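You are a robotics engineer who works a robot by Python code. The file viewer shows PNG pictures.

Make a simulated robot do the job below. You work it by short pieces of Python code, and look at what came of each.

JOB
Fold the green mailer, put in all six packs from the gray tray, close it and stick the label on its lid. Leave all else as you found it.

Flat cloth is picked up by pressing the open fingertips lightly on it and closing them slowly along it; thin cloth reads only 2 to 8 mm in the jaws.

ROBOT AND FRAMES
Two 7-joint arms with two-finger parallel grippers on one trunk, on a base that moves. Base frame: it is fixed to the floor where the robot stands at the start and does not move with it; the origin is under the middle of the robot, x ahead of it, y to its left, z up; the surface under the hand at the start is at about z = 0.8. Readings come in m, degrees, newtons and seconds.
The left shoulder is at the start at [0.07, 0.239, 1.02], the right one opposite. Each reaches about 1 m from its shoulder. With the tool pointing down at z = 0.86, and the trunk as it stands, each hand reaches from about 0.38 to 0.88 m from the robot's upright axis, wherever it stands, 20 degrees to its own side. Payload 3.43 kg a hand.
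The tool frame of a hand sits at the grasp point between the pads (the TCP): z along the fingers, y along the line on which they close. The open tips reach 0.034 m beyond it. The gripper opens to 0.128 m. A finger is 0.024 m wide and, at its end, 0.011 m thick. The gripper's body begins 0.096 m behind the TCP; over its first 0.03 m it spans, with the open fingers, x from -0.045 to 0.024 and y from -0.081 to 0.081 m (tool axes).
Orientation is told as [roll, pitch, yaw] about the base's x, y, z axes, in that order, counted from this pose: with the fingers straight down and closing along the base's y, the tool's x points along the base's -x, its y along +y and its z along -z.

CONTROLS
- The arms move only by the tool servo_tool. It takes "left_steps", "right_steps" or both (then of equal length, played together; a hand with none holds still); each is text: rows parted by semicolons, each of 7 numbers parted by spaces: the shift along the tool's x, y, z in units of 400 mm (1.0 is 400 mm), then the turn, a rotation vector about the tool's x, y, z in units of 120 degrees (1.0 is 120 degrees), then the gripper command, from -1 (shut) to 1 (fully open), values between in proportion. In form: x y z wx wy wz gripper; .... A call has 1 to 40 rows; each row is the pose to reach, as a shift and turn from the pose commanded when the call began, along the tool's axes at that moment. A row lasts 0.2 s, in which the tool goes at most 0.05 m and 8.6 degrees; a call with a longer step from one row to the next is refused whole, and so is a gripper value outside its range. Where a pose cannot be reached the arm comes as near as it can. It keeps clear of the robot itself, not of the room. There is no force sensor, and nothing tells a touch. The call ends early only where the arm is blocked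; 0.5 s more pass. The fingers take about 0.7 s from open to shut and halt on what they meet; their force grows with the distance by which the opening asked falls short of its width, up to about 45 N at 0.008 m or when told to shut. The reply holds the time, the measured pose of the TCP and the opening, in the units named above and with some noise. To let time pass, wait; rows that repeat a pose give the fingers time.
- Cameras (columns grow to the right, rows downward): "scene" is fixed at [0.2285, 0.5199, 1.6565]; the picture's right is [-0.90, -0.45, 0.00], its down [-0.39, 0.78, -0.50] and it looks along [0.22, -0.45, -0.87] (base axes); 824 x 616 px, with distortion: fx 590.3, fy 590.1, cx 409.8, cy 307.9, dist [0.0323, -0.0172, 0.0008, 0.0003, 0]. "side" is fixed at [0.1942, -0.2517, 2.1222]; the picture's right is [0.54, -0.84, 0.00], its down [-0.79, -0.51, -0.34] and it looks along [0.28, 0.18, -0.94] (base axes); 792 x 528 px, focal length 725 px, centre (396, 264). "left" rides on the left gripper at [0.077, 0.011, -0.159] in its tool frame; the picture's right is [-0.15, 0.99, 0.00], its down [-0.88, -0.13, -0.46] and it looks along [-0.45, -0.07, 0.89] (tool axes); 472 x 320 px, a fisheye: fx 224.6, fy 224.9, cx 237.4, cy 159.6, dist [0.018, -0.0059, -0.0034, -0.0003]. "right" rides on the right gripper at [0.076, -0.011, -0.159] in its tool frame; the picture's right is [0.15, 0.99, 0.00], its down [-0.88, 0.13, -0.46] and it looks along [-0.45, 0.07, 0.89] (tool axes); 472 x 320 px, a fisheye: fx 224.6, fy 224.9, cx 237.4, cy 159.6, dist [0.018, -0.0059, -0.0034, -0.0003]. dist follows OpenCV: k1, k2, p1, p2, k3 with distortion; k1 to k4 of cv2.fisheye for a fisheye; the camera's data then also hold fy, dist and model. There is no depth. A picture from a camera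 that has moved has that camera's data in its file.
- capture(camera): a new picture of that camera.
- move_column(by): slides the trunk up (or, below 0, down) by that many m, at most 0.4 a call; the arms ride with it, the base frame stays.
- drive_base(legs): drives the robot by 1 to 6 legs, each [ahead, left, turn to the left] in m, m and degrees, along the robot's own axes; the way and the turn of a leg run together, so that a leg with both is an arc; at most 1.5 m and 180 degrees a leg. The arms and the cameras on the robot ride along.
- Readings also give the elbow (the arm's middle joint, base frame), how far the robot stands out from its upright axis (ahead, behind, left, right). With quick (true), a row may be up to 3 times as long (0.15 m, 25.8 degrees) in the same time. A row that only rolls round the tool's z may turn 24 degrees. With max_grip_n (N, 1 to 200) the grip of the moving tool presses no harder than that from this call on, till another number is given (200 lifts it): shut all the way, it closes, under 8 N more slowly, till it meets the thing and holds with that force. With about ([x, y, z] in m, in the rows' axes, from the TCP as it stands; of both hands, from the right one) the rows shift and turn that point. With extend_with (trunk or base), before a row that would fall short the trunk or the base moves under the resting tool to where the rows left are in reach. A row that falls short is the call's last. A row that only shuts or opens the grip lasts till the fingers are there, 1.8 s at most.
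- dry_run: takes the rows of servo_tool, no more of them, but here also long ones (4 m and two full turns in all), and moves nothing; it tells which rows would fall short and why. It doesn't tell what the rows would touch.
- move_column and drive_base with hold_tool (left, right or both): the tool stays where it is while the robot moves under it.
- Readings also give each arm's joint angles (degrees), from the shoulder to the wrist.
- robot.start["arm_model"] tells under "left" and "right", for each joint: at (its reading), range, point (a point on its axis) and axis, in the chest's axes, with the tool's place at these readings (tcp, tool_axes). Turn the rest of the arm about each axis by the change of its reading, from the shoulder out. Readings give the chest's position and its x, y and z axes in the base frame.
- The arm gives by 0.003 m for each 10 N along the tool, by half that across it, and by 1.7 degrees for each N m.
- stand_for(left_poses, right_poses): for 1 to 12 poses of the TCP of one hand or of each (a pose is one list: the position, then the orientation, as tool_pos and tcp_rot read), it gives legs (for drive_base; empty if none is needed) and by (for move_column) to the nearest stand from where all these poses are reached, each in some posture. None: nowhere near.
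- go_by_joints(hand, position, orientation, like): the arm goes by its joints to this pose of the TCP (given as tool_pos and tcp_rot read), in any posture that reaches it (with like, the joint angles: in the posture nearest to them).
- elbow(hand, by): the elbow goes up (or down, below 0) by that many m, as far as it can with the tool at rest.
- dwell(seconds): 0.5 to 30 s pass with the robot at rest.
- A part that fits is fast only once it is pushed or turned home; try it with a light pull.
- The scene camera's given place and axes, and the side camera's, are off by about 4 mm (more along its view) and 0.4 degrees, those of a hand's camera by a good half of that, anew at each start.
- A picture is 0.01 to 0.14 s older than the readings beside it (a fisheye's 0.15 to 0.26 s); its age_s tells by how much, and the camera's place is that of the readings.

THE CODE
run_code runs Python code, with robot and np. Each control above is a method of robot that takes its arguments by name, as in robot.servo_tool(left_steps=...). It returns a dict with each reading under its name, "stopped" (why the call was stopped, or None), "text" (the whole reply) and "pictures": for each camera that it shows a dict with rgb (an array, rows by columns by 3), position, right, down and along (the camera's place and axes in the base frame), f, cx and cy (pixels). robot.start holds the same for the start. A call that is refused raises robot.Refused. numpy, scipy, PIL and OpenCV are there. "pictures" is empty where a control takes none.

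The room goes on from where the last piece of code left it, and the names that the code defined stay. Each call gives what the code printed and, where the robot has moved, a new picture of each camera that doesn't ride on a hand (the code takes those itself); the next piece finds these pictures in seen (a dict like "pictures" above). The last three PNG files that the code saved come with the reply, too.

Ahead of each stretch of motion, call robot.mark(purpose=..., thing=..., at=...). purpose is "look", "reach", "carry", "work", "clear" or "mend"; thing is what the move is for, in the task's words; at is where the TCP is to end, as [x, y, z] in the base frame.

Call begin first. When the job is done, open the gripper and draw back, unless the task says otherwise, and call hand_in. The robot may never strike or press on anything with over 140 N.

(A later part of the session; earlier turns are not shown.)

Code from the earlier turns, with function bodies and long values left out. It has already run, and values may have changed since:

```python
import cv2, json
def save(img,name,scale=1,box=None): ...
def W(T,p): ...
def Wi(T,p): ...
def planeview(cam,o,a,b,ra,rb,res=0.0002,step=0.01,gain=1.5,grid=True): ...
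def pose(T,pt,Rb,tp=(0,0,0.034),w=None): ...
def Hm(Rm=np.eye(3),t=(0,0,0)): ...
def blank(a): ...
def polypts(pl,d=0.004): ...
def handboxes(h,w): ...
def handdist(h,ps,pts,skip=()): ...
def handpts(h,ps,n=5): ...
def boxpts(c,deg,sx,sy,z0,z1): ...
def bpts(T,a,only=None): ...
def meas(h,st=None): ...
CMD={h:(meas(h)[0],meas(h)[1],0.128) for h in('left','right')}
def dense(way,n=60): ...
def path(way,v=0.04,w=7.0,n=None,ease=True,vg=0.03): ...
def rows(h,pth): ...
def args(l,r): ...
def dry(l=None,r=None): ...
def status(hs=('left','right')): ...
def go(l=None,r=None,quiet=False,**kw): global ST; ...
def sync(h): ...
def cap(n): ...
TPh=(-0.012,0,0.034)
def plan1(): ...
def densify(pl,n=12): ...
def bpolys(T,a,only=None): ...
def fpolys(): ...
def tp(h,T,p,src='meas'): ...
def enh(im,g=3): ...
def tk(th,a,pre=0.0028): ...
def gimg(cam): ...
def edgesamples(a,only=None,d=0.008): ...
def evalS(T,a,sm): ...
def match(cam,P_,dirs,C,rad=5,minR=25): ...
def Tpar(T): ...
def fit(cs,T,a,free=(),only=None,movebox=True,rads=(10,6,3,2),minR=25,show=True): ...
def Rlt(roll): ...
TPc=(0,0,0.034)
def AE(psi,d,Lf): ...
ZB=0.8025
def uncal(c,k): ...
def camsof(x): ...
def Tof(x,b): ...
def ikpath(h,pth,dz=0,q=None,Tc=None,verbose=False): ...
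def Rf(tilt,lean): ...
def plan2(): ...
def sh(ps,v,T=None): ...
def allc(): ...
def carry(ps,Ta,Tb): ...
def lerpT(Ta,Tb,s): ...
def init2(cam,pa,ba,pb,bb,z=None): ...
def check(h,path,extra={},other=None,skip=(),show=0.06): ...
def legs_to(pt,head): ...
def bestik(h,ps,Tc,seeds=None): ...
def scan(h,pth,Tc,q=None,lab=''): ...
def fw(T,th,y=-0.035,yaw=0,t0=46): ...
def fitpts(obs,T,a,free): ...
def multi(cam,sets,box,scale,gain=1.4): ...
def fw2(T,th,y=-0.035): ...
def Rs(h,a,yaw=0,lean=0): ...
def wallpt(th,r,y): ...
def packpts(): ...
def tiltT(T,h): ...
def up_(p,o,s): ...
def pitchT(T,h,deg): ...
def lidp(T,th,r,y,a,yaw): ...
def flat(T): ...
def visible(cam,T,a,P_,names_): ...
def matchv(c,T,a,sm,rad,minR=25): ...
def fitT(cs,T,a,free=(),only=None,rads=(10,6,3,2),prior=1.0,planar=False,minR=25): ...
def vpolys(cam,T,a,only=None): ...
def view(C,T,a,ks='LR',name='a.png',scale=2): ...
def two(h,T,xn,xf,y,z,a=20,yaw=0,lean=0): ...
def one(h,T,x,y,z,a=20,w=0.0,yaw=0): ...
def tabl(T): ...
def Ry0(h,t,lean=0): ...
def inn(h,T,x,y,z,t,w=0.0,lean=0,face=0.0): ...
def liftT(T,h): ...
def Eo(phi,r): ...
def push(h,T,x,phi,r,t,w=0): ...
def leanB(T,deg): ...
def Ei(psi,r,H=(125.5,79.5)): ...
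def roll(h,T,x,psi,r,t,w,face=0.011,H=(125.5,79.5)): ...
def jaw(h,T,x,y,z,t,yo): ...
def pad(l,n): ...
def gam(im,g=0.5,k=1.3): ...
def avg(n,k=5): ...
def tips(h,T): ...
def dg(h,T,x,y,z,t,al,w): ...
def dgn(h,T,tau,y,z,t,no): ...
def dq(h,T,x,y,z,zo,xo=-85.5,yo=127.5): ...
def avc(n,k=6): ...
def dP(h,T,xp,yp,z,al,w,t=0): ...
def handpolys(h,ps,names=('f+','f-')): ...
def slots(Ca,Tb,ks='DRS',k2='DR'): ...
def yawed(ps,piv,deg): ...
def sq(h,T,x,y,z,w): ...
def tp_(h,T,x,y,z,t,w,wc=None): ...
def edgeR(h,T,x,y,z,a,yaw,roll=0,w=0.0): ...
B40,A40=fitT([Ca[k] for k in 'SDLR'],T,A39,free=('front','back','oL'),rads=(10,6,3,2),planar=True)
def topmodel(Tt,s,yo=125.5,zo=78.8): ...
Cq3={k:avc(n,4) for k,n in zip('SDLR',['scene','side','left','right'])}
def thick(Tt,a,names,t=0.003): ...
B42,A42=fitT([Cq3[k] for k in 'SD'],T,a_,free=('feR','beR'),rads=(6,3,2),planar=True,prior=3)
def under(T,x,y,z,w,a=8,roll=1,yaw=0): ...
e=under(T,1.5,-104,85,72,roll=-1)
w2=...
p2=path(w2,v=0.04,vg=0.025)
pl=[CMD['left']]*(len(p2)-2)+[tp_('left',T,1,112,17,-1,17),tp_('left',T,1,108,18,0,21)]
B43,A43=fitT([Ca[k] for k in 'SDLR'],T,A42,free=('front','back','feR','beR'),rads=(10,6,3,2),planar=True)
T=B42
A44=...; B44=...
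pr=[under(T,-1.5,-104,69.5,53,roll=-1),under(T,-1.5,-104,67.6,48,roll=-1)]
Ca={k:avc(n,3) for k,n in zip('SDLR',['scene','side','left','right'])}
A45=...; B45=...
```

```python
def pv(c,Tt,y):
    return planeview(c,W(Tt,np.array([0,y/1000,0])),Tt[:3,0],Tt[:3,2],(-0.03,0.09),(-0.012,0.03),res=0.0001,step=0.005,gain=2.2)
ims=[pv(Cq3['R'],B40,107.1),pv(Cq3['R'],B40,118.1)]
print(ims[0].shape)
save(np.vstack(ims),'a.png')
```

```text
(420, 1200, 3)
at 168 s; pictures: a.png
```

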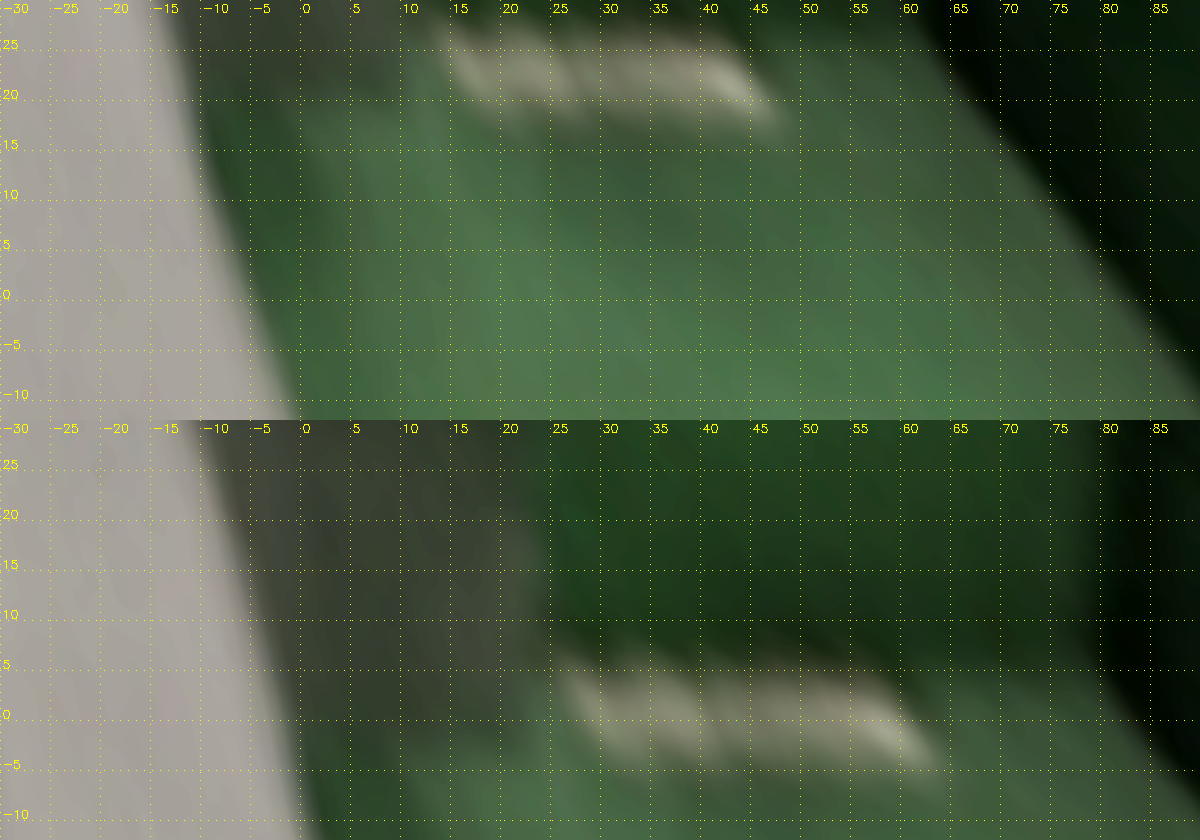

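```python
T=B42
pr=[under(T,-1.5,-104,66.2,45,roll=-1),under(T,-1.5,-104,64.8,41.5,roll=-1)]
Tl=B45
pl=[CMD['left']]*3+[tp_('left',Tl,0.5,112,17,-2,17),tp_('left',Tl,0.5,116,15,-3,13.5),tp_('left',Tl,0.5,117.3,13.5,-3,11.5,9.3)]
robot.mark(purpose='work',thing='green mailer, front and back walls',at=list(pr[-1][0]))
go(pl,pr)
Ca={k:avc(n,3) for k,n in zip('SDLR',['scene','side','left','right'])}
B46,A46=fitT([Ca[k] for k in 'SDLR'],B45,{**A45,'front':88,'back':88,'sL':62,'iL':118},free=('front','back','feR','beR'),rads=(10,6,3,2),planar=True);B46[2,3]=ZB
tips('left',B46);print(tp('right',B46,TPh))
view(Ca,B46,A46,'LR','v.png')
Cgap=Ca
save(gam(Ca['R']['rgb'],0.5,1.4),'r.png',10,(175,65,295,145))
```

```text
left pos [0.2826 0.313  0.8546] err mm(box) [ 0.2 -1.1  4.3] rot err [-1.1  -0.07 -0.22] w 0.0102 q [ 68.  36. -77. 100.  72. -95.  56.] elb [-0.0017, 0.4908, 1.0807]
right pos [0.3591 0.0658 0.8869] err mm(box) [2.1 0.6 3. ] rot err [ 0.5 -0.3 -0. ] w 0.0408 q [ 40.  43. -60.  96. -41.  39. -89.] elb [0.2755, -0.4621, 0.9637]
t 169.3 chest [-0.1923, -0.1009, 1.2086]
fitT [-0.9 -2.1 -0.   0.   0.   0. ] {'front': 90.0, 'back': 88.1, 'feR': 85.7, 'beR': 100.4} [158, 265, 105, 181] 0.47
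inner pad tip [  1.7 118.3  17.9] outer [  1.7 128.5  18.3]
[   0.8 -104.3   68.1]
at 170 s; pictures: scene, side, v.png, r.png
```

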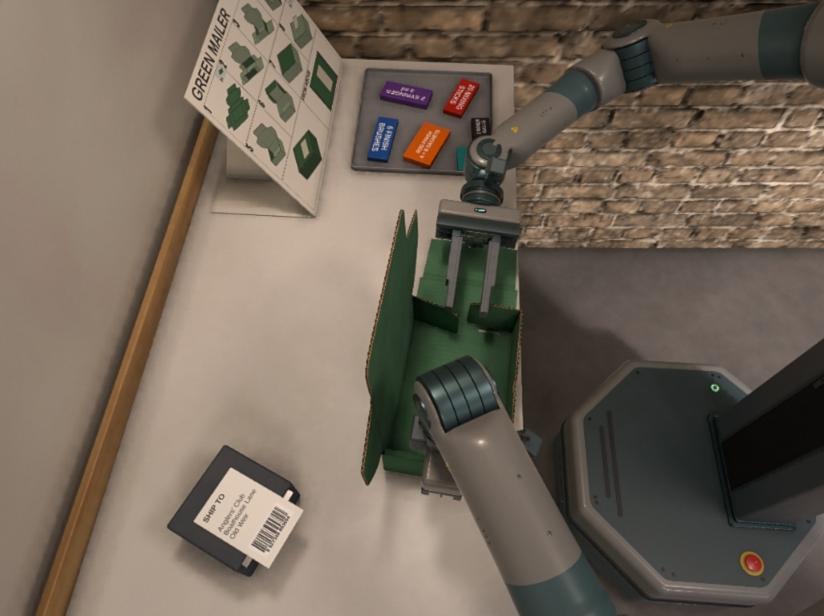

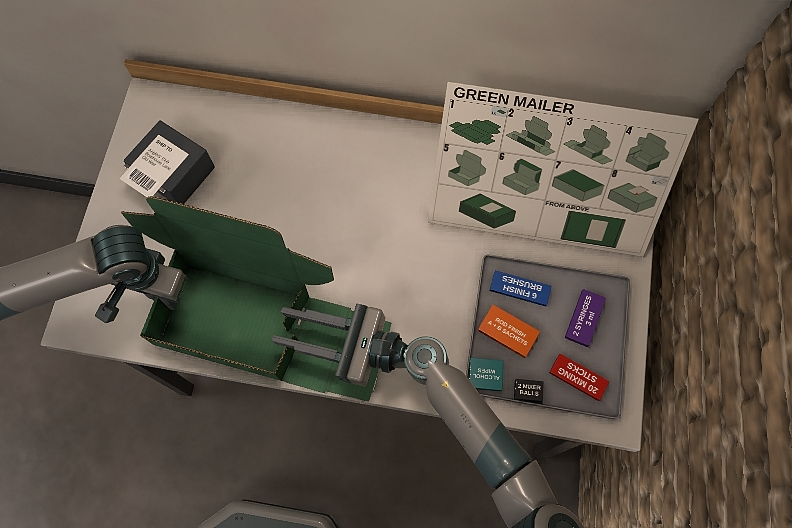

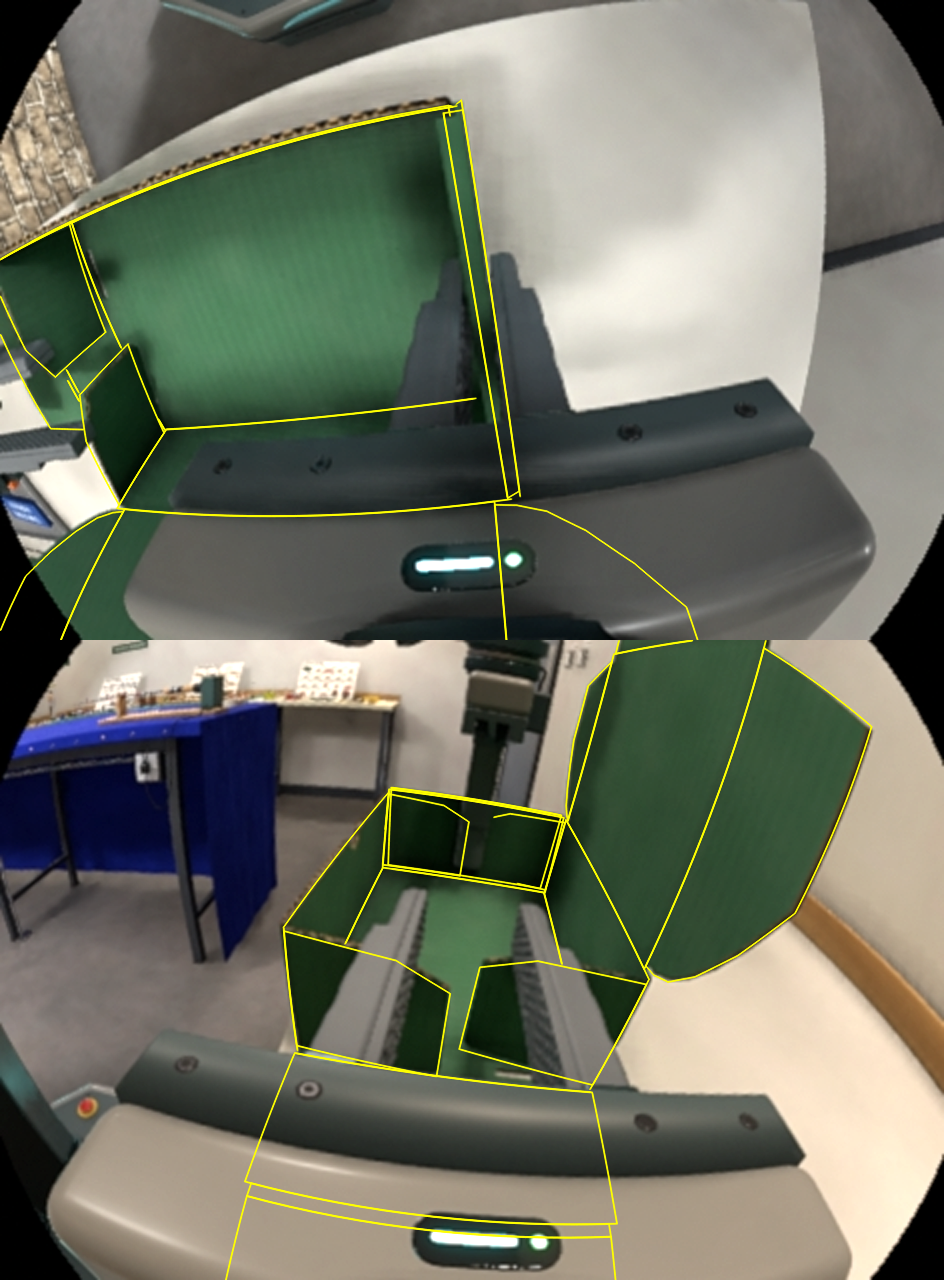

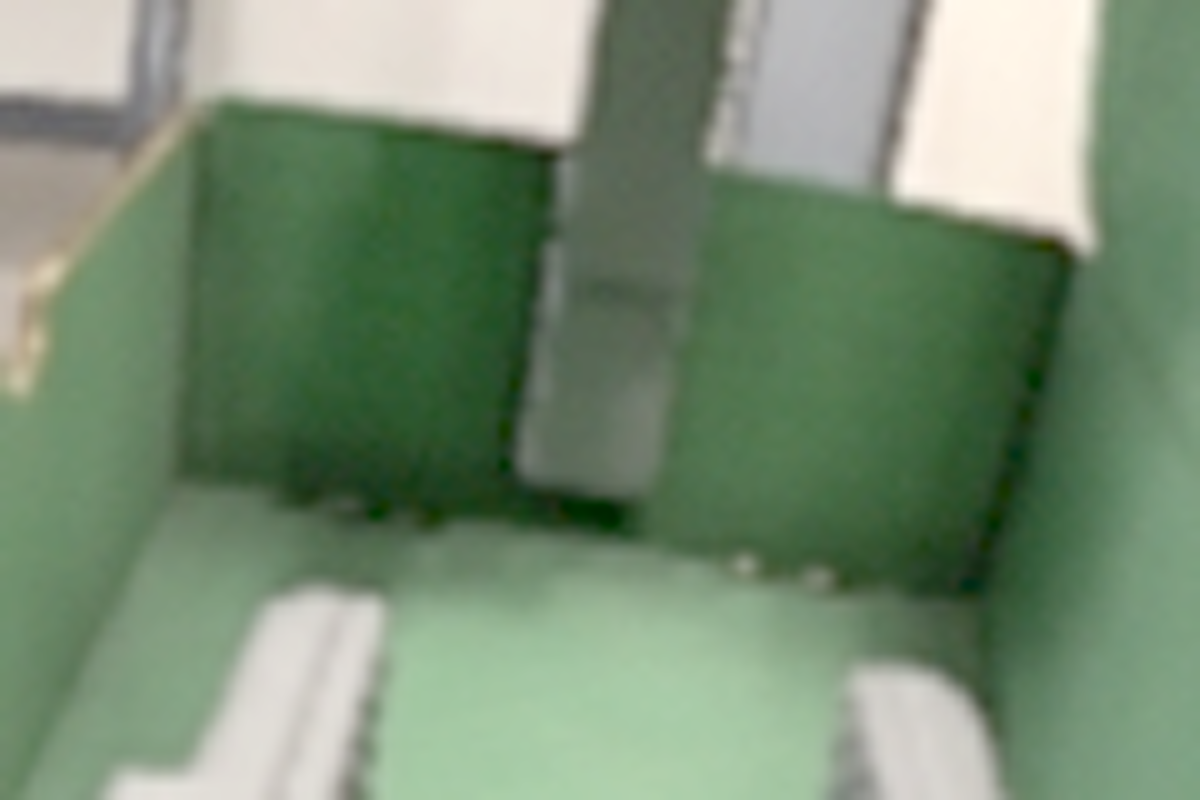

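```python
T=B46
e=edgeR('right',T,-52,122.5,91,25,23,4)
w2=[CMD['right'],under(T,-1.5,-103,84,42,a=9,roll=-1),edgeR('right',T,-34,-52,110,14,4,1,0.022),edgeR('right',T,-59,55,110,22,15,3,0.0),edgeR('right',T,-54,114,98,25,22,4),e]
p2=path(w2,v=0.04,vg=0.025)
check('right',p2,bpts(T,A46,only=['lid','flR','front','back','sL']),other=[CMD['left']])
robot.mark(purpose='reach',thing='green mailer, top of the left wall',at=list(e[0]))
go(None,p2)
Ca={k:avc(n,3) for k,n in zip('SDLR',['scene','side','left','right'])}
B47,A47=fitT([Ca[k] for k in 'SDLR'],T,A46,free=('front','back'),rads=(10,6,3,2),planar=True);B47[2,3]=ZB
tips('left',B47);print(tp('right',B47,TPh))
def wallview(c,Tt,name='a.png'):
    return np.vstack([planeview(c,W(Tt,np.array([0,0.118,0])),Tt[:3,0],Tt[:3,2],(-0.09,0.09),rb,res=0.00015,step=0.005,gain=2.2) for rb in ((0.065,0.1),(-0.012,0.025))])
save(wallview(Ca['R'],B47),'a.png')
save(gam(Ca['L']['rgb'],0.55,1.3),'l.png',5,(150,30,320,240))
```

```text
right {'front': (0.0234, 'f-', 8), 'back': (0.0543, 'f+', 0), 'lid': (0.0542, 'f+', 0), 'sL': (0.0082, 'f+', 8), 'flR': (0.0323, 'body', 1), 'other': (0.0227, 'f+', 5)}
left pos [0.2821 0.3169 0.8535] err mm(box) [1.  2.8 3.2] rot err [-1.1  -0.07 -0.12] w 0.0102 q [ 68.  37. -76. 101.  72. -95.  56.] elb [-0.0001, 0.4872, 1.0829]
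right pos [0.2319 0.2717 0.9179] err mm(box) [ 2.2 -0.4 -0.8] rot err [-0.17 -0.25 -0.09] w 0.0 q [  98.    6. -132.  116.  -16.  -45.  -54.] elb [0.3629, -0.1443, 1.2404]
t 172.2 chest [-0.1915, -0.1003, 1.2062]
fitT [ 1.   2.3 -0.   0.1  0.  -0. ] {'front': 90.1, 'back': 88.3} [151, 166, 48, 14] 0.43
inner pad tip [  1.3 119.9  16.8] outer [  1.3 130.1  17.2]
[-50.7 119.8  90.2]
at 172 s; pictures: scene, side, a.png, l.png
```

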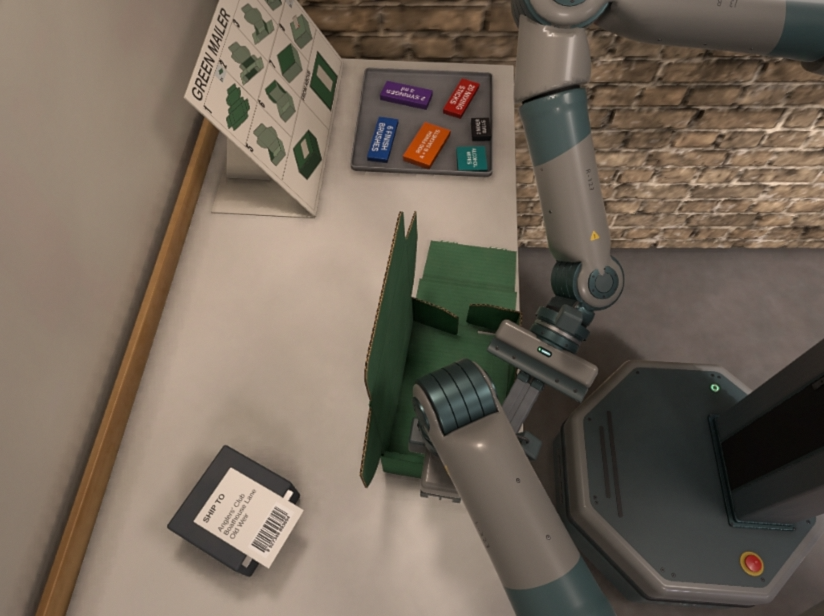

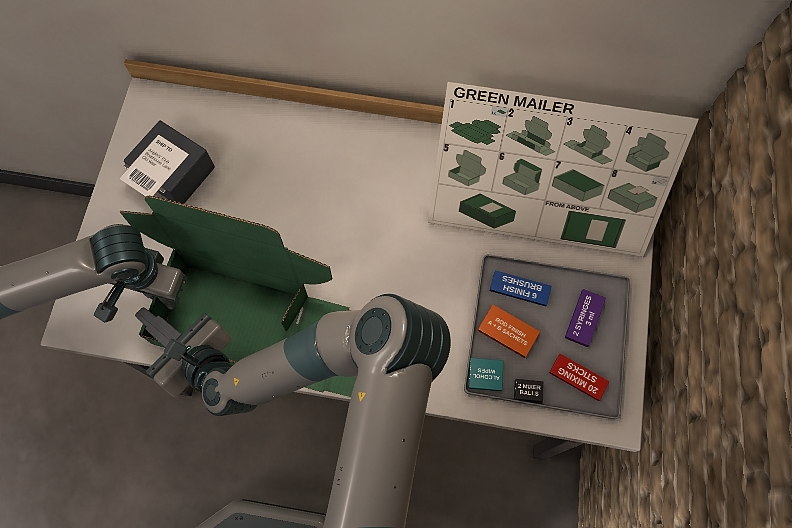

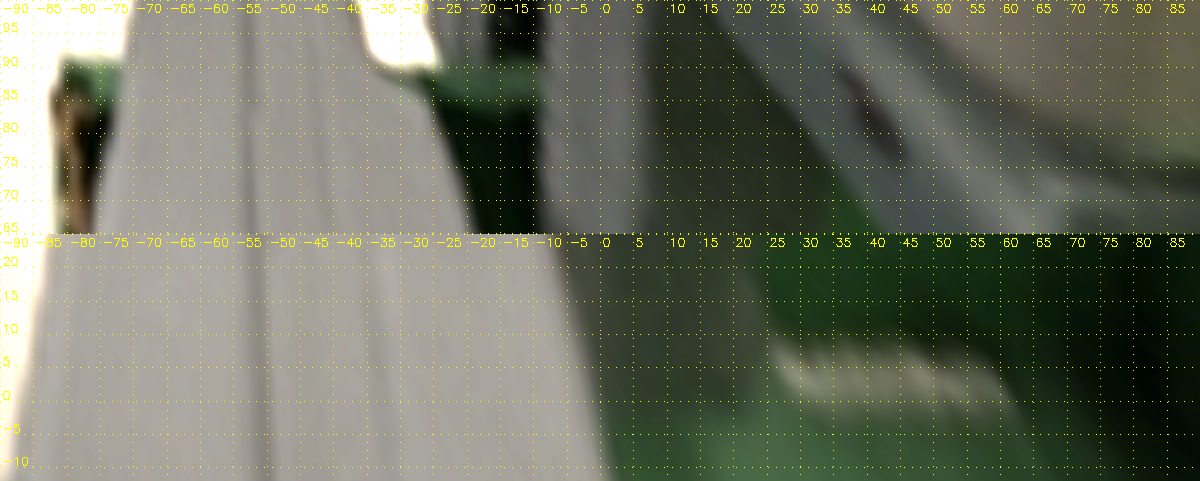

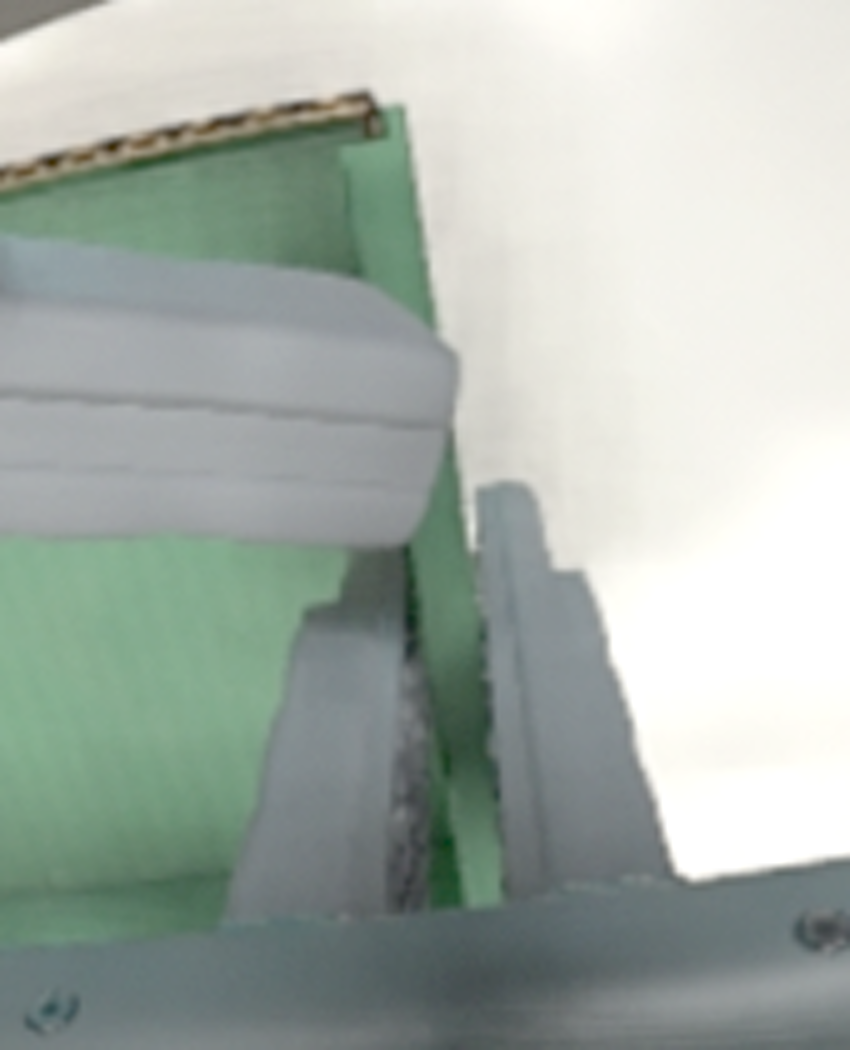

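```python
Ca={k:avc(n,3) for k,n in zip('SDLR',['scene','side','left','right'])}
save(np.hstack([cv2.resize(Ca['S']['rgb'],(824,616)),cv2.resize(Ca['D']['rgb'],(924,616))]),'a.png')
save(np.hstack([gam(Ca['L']['rgb'],0.7,1.2),gam(Ca['R']['rgb'],0.7,1.2)]),'b.png',2)
```

```text
at 172 s; pictures: a.png, b.png
```

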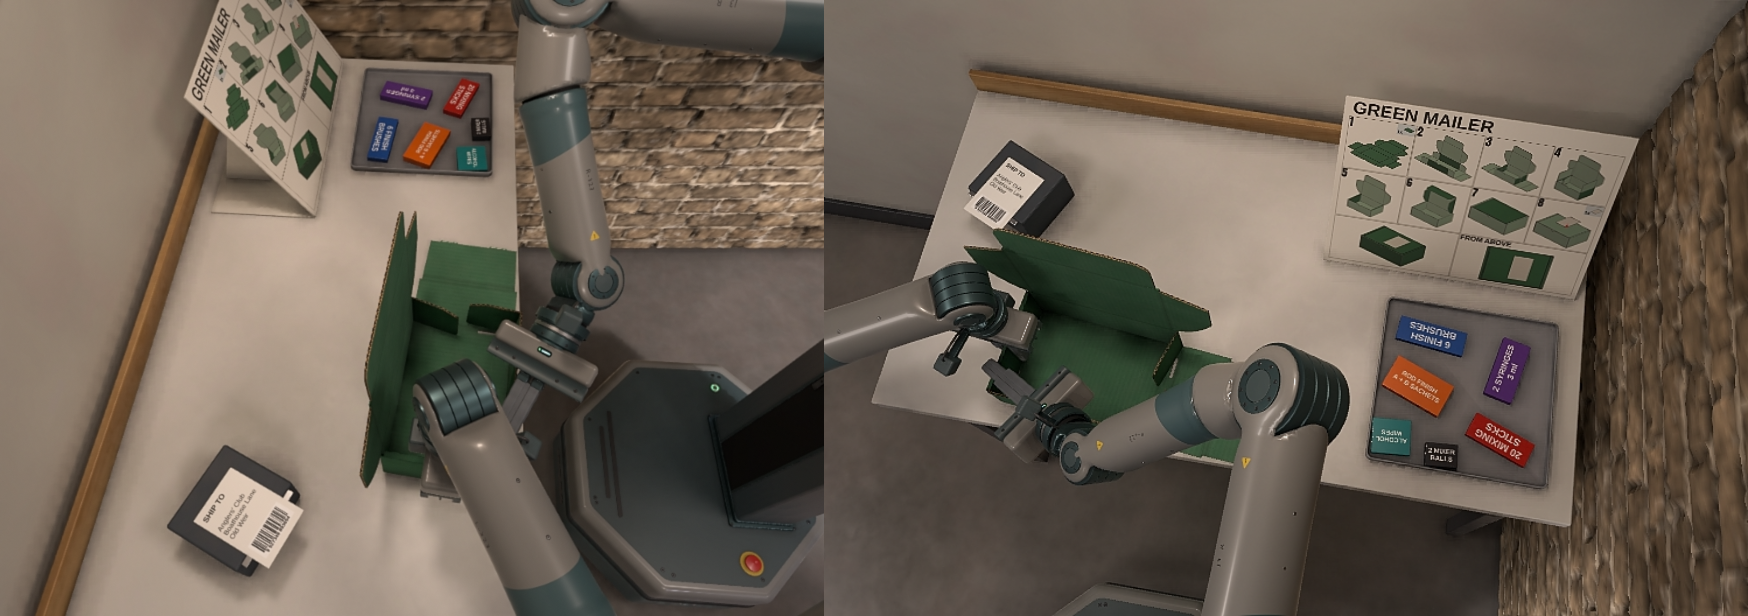

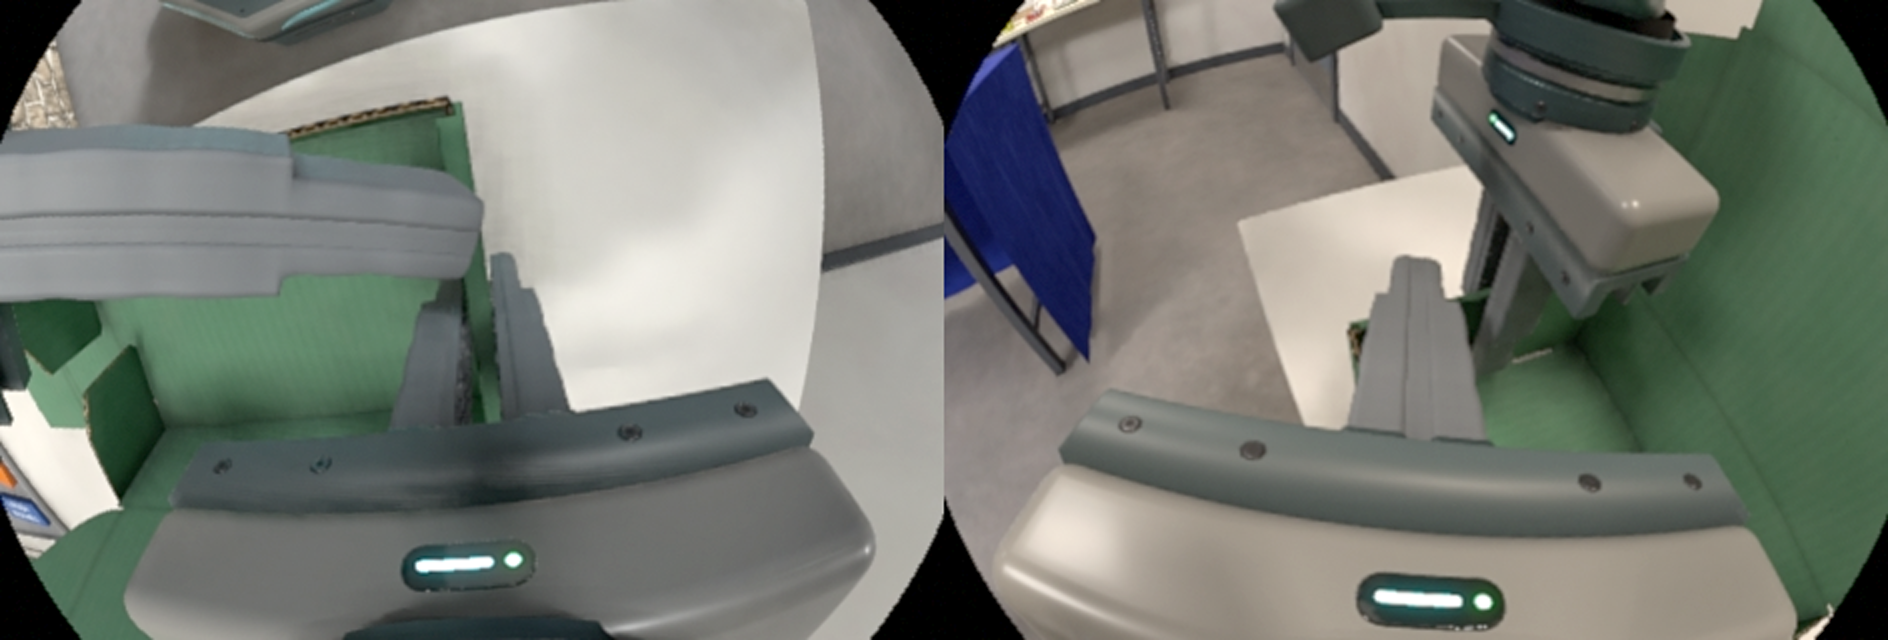

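```python
print(TPh,TPc,A47)
print(tp('right',B47,TPh,'cmd'),tp('right',B47,TPh));tips('left',B47);print(tp('left',B47,(0,0,0.034),'cmd'))
save(wallview(Ca['R'],B47),'a.png')
view(Ca,B47,A47,'LR','b.png')
```

```text
(-0.012, 0, 0.034) (0, 0, 0.034) {'front': np.float64(90.09881428475566), 'back': np.float64(88.25904241185908), 'feL': 90, 'feR': np.float64(85.6823002559594), 'beR': np.float64(100.3548503448164), 'beL': np.float64(86.71665804848351), 'oL': np.float64(88.4890010406146), 'sL': 62, 'iL': 118}
[-53.1 120.2  91. ] [-50.7 119.8  90.2]
inner pad tip [  1.3 119.9  16.8] outer [  1.3 130.1  17.2]
[  0.4 122.9  13.8]
at 172 s; pictures: a.png, b.png
```

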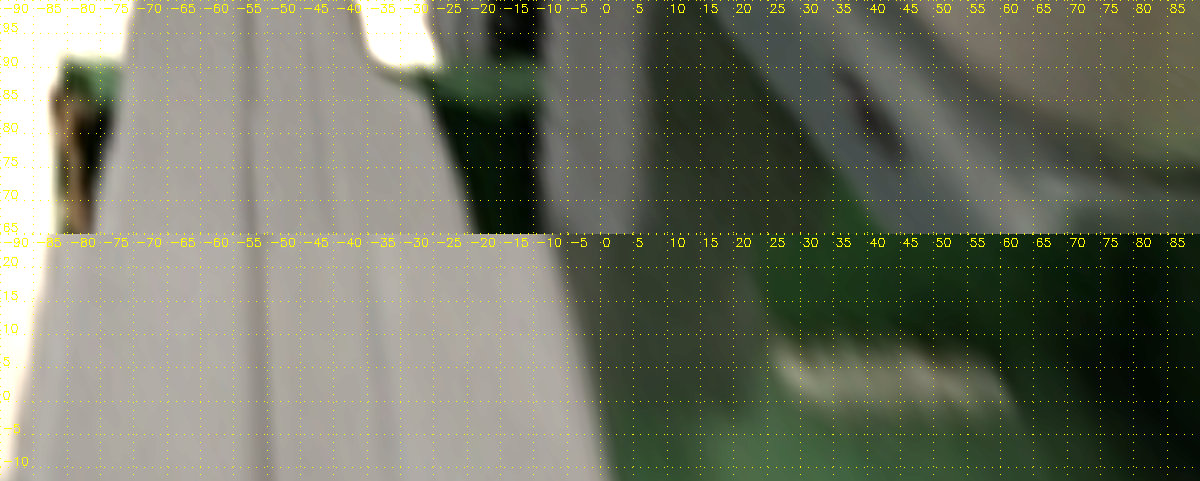

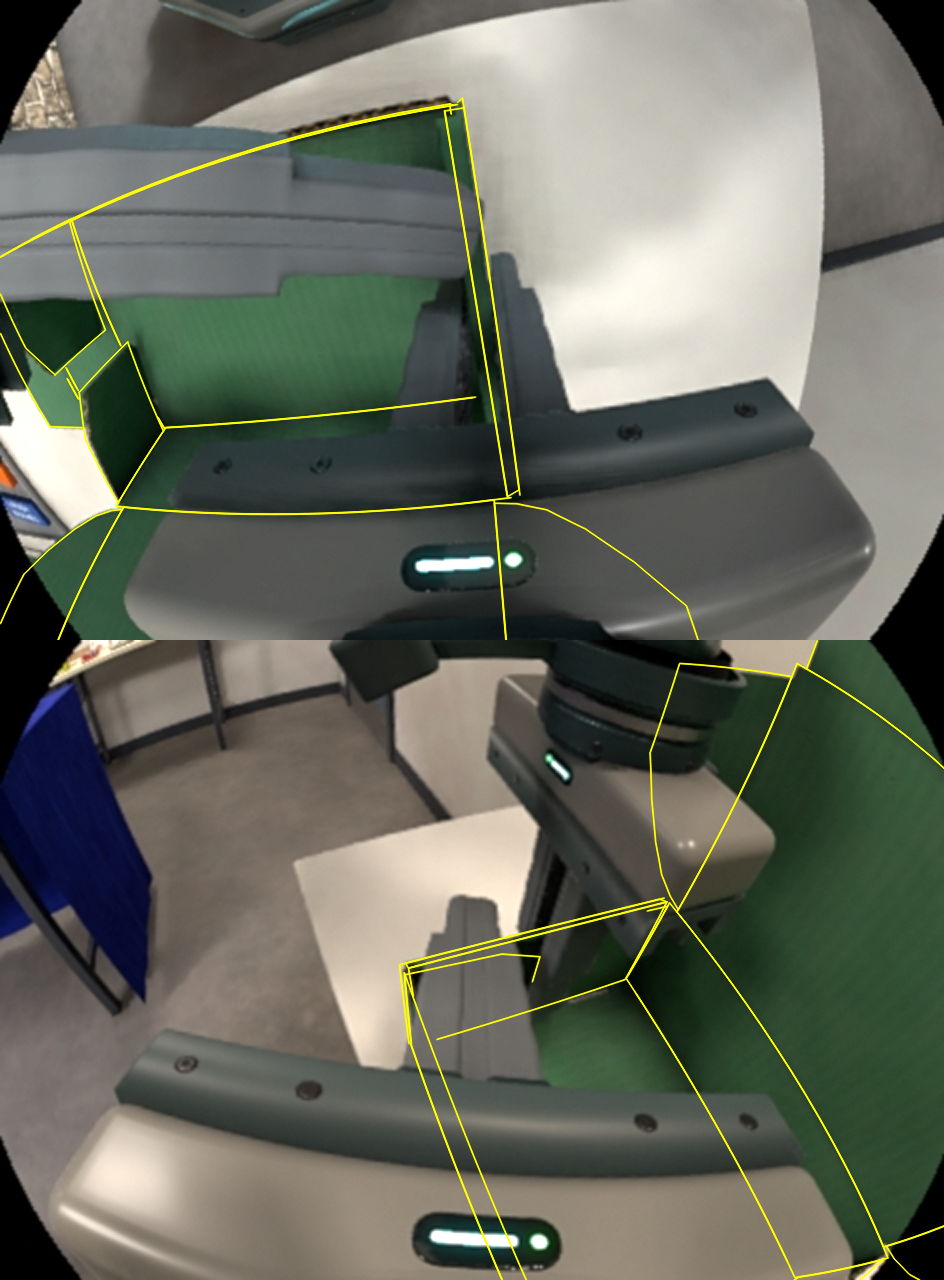

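```python
wy=[CMD['right'],edgeR('right',B47,-53,125,87,25,23,4),edgeR('right',B47,-53,125,71,25,23,4)]
pr=path(wy[:2],v=0.012,ease=False)+path(wy[1:],v=0.006,ease=False)
print(len(pr));check('right',pr,other=[meas('left')])
robot.mark(purpose='work',thing='green mailer, left side wall: press its top down',at=[float(v) for v in pr[-1][0]])
go(None,pr)
print(tp('right',B47,TPh));tips('left',B47)
Ca={k:avc(n,3) for k,n in zip('SDLR',['scene','side','left','right'])}
save(wallview(Ca['R'],B47),'a.png')
view(Ca,B47,A47,'LR','b.png')
```

```text
4
right {'other': (0.0268, 'f+', 0)}
left pos [0.2819 0.317  0.8533] err mm(box) [0.8 3.  3. ] rot err [-1.01 -0.17 -0.02] w 0.0103 q [ 68.  37. -77. 100.  72. -95.  55.] elb [-0.0018, 0.4879, 1.0831]
right pos [0.228  0.2784 0.9055] err mm(box) [0.5 2.4 6.8] rot err [ 0.55 -0.97  0.08] w 0.0 q [  93.    6. -130.  114.  -17.  -44.  -58.] elb [0.3676, -0.1508, 1.2135]
t 173.4 chest [-0.1916, -0.1009, 1.2093]
[-52.2 127.7  78.2]
inner pad tip [  1.2 120.1  16.6] outer [  1.2 130.4  17. ]
at 174 s; pictures: scene, side, a.png, b.png
```

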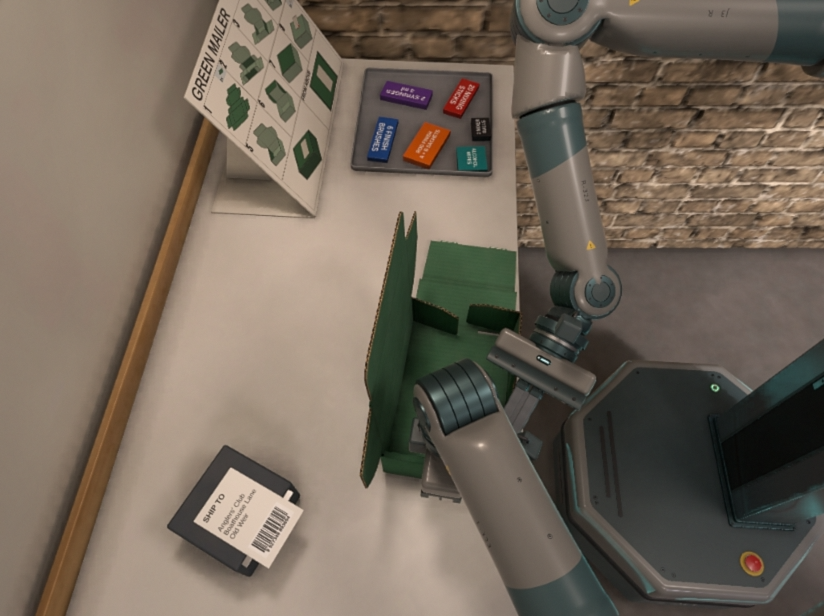

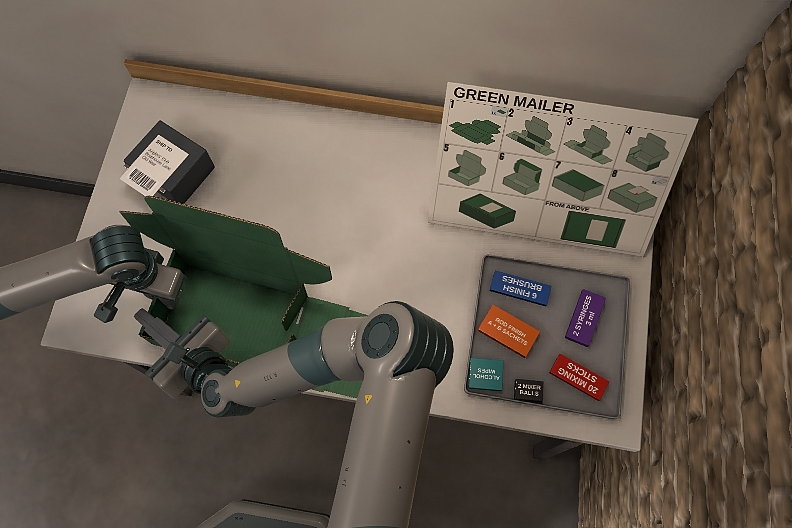

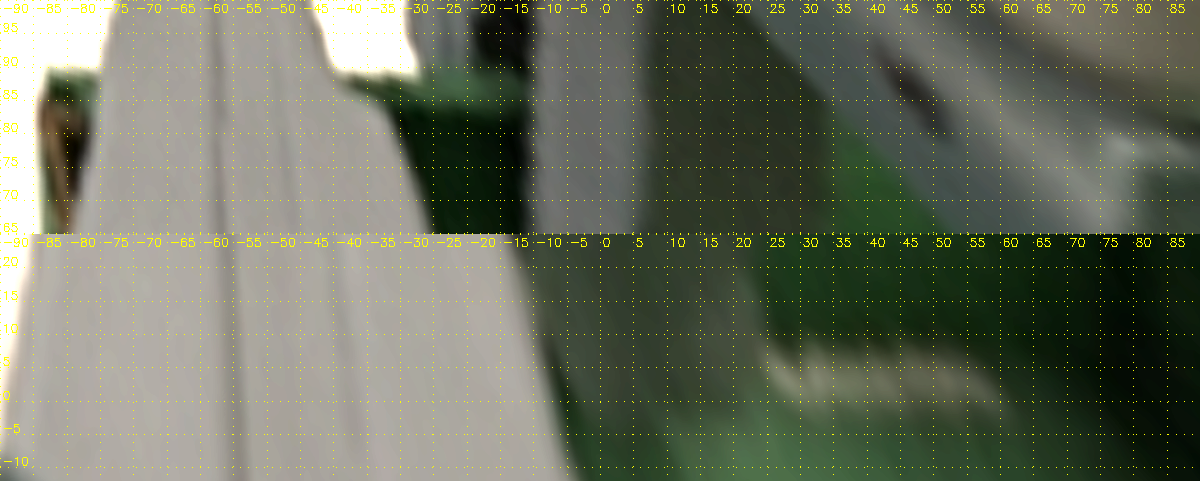

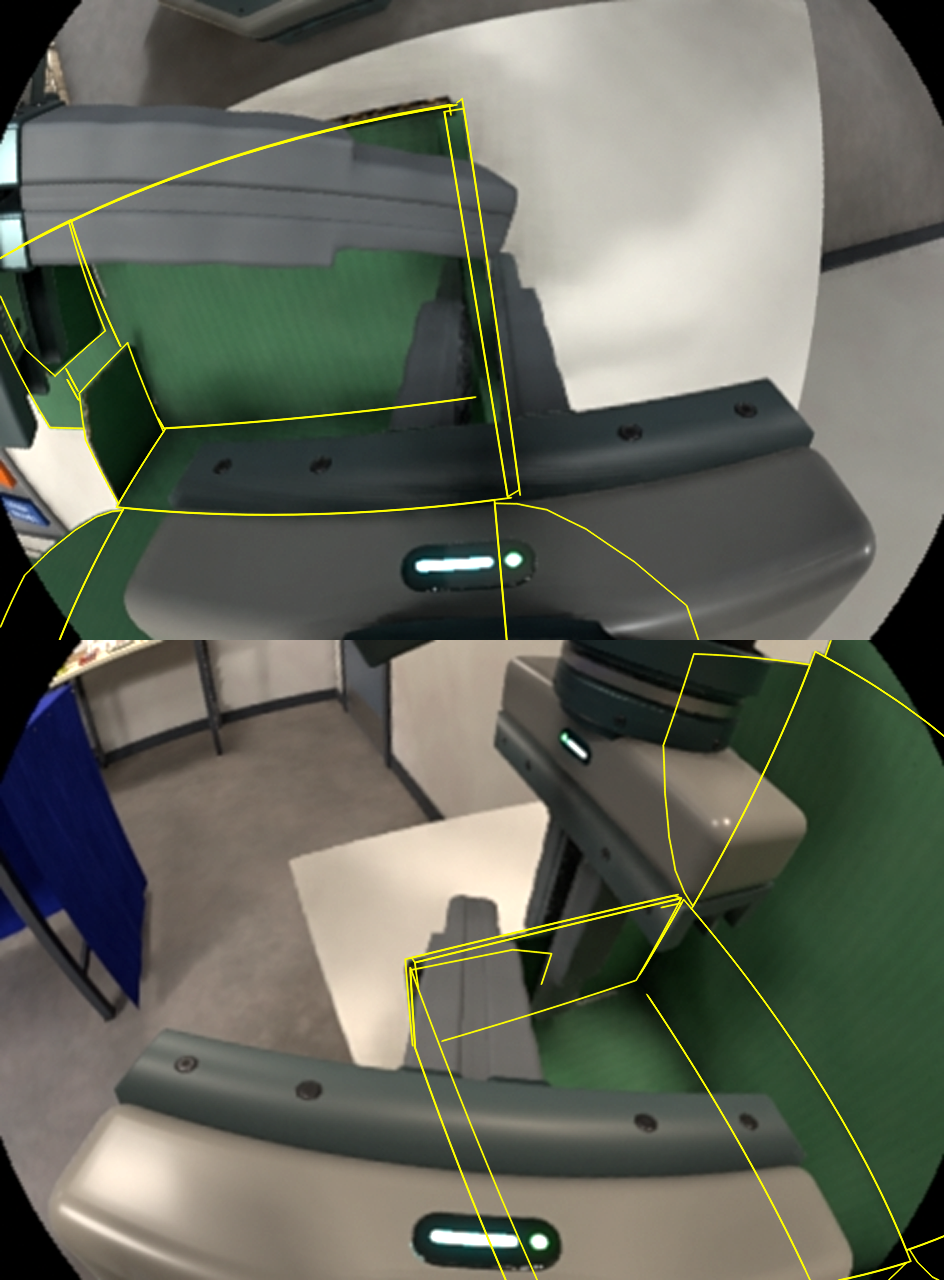

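```python
Ca={k:avc(n,8) for k,n in zip('SDLR',['scene','side','left','right'])}
for k in 'LR': print(k,np.round(Wi(B47,np.array(Ca[k]['position']))*1000,1))
m=meas('right')
def fbox(m,x0=-0.012,x1=0.012,y0=-0.011,y1=0.011,z0=-0.011,z1=0.034):
    P=lambda a:m[0]+np.array(a)@m[1].T
    return [P([(x0,y0,z1),(x1,y0,z1),(x1,y1,z1),(x0,y1,z1)]),P([(x1,y0,z0),(x1,y0,z1),(x1,y1,z1),(x1,y1,z0)]),P([(x0,y0,z0),(x0,y0,z1),(x0,y1,z1),(x0,y1,z0)])]
bb=bpts(B47,A47,only=['oL','sL','iL'])
im=multi(Ca['L'],[fbox(m),[bb['sL']]],(160,35,290,165),8,1.6)
save(np.hstack([im,cv2.resize(gam(Ca['L']['rgb'],0.6,1.3)[35:165,160:290],None,fx=8,fy=8,interpolation=cv2.INTER_CUBIC)]),'a.png')
save(gam(Ca['R']['rgb'],0.55,1.3),'b.png',8,(185,115,345,215))
```

```text
L [-79.5 126.5 215.6]
R [-110.2    1.8  237.7]
at 174 s; pictures: b.png
```

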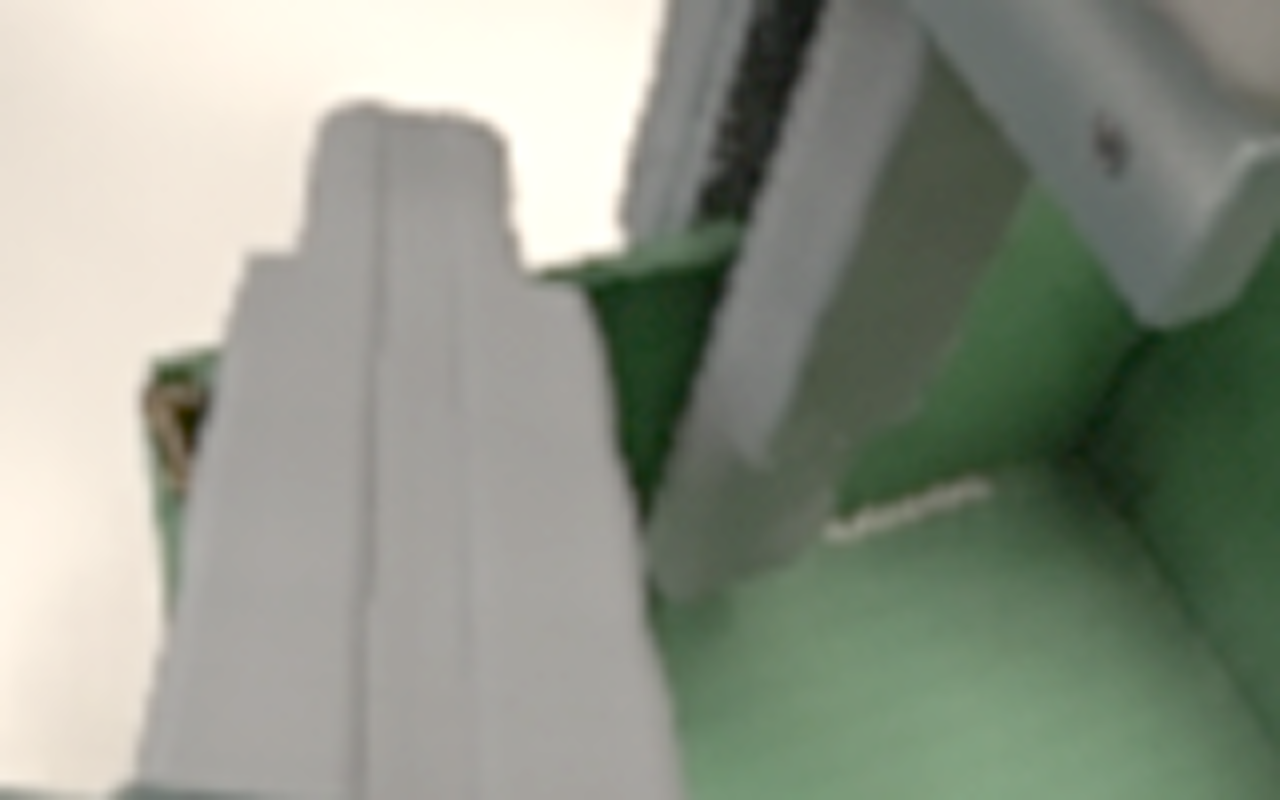

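View a.png

```text
The path a.png is not an absolute path, it should start with `/`. Maybe you meant /a.png?
```

```python
im=multi(Ca['L'],[fbox(m),[bb['sL']]],(160,35,290,165),7,1.6)
save(np.hstack([im,cv2.resize(gam(Ca['L']['rgb'],0.6,1.3)[35:165,160:290],None,fx=7,fy=7,interpolation=cv2.INTER_CUBIC)]),'a.png')
```

```text
at 174 s; pictures: a.png
```

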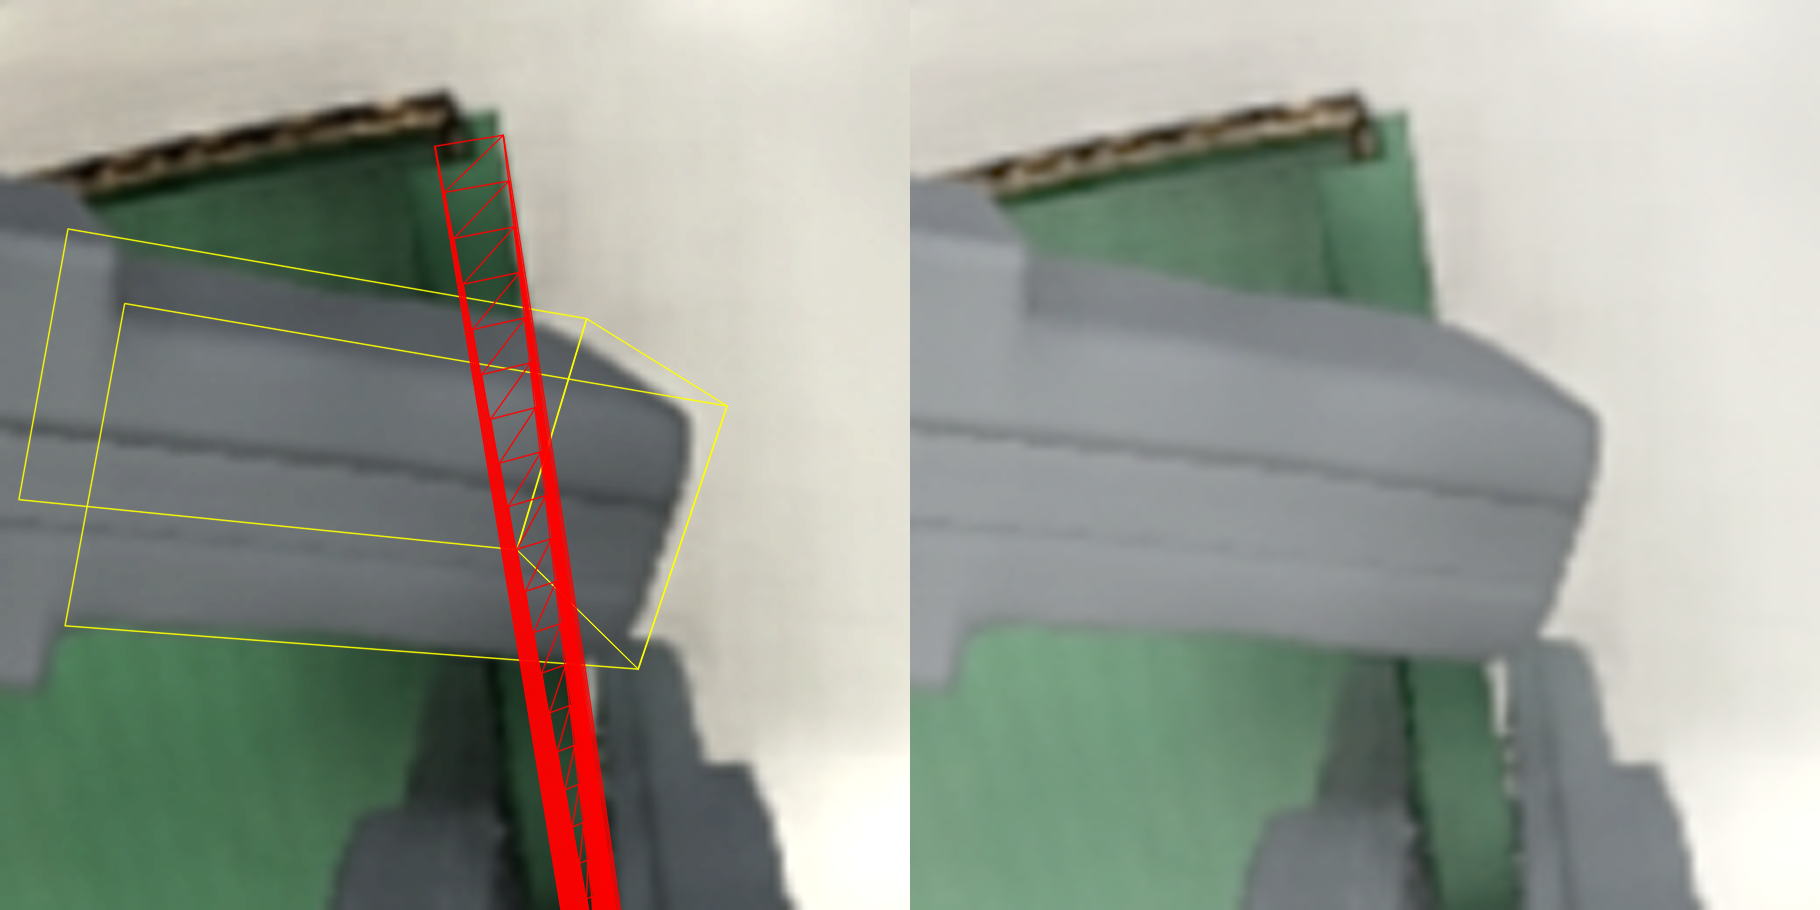

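```python
wy=[CMD['right'],edgeR('right',B47,-53,124.5,85,25,23,4),edgeR('right',B47,-53,121,86,25,23,4),edgeR('right',B47,-53,121,80,25,23,4),edgeR('right',B47,-53,117.5,68,25,23,4)]
pr=[wy[1],wy[2],wy[2],wy[3]]+path(wy[3:],v=0.005,ease=False)
print(len(pr));check('right',pr,other=[meas('left')])
robot.mark(purpose='mend',thing='green mailer, left side wall: press its top down on the inner edge',at=[float(v) for v in pr[-1][0]])
go(None,pr)
print(tp('right',B47,TPh));tips('left',B47)
Cb=Ca;Ca={k:avc(n,6) for k,n in zip('SDLR',['scene','side','left','right'])}
save(np.vstack([wallview(Cb['R'],B47),wallview(Ca['R'],B47)]),'a.png')
m=meas('right');im=multi(Ca['L'],[fbox(m)],(160,35,290,165),6,1.6)
save(np.hstack([im,cv2.resize(gam(Ca['R']['rgb'],0.55,1.3)[100:230,185:345],None,fx=6,fy=6,interpolation=cv2.INTER_CUBIC)]),'b.png')
```

```text
7
right {'other': (0.0267, 'f+', 1)}
left pos [0.282  0.3154 0.853 ] err mm(box) [0.4 1.4 2.7] rot err [-0.91 -0.17  0.08] w 0.0107 q [ 68.  36. -77. 100.  71. -95.  56.] elb [0.0004, 0.4899, 1.0822]
right pos [0.231  0.2734 0.9064] err mm(box) [ 1.9  4.2 10.7] rot err [ 1.38 -1.17  0.22] w 0.0 q [  92.    8. -129.  114.  -19.  -44.  -58.] elb [0.3686, -0.1572, 1.2041]
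t 175.8 chest [-0.192, -0.1004, 1.209]
[-50.8 122.4  79.5]
inner pad tip [  0.8 118.4  16.3] outer [  0.8 129.1  16.7]
at 176 s; pictures: scene, side, a.png, b.png
```

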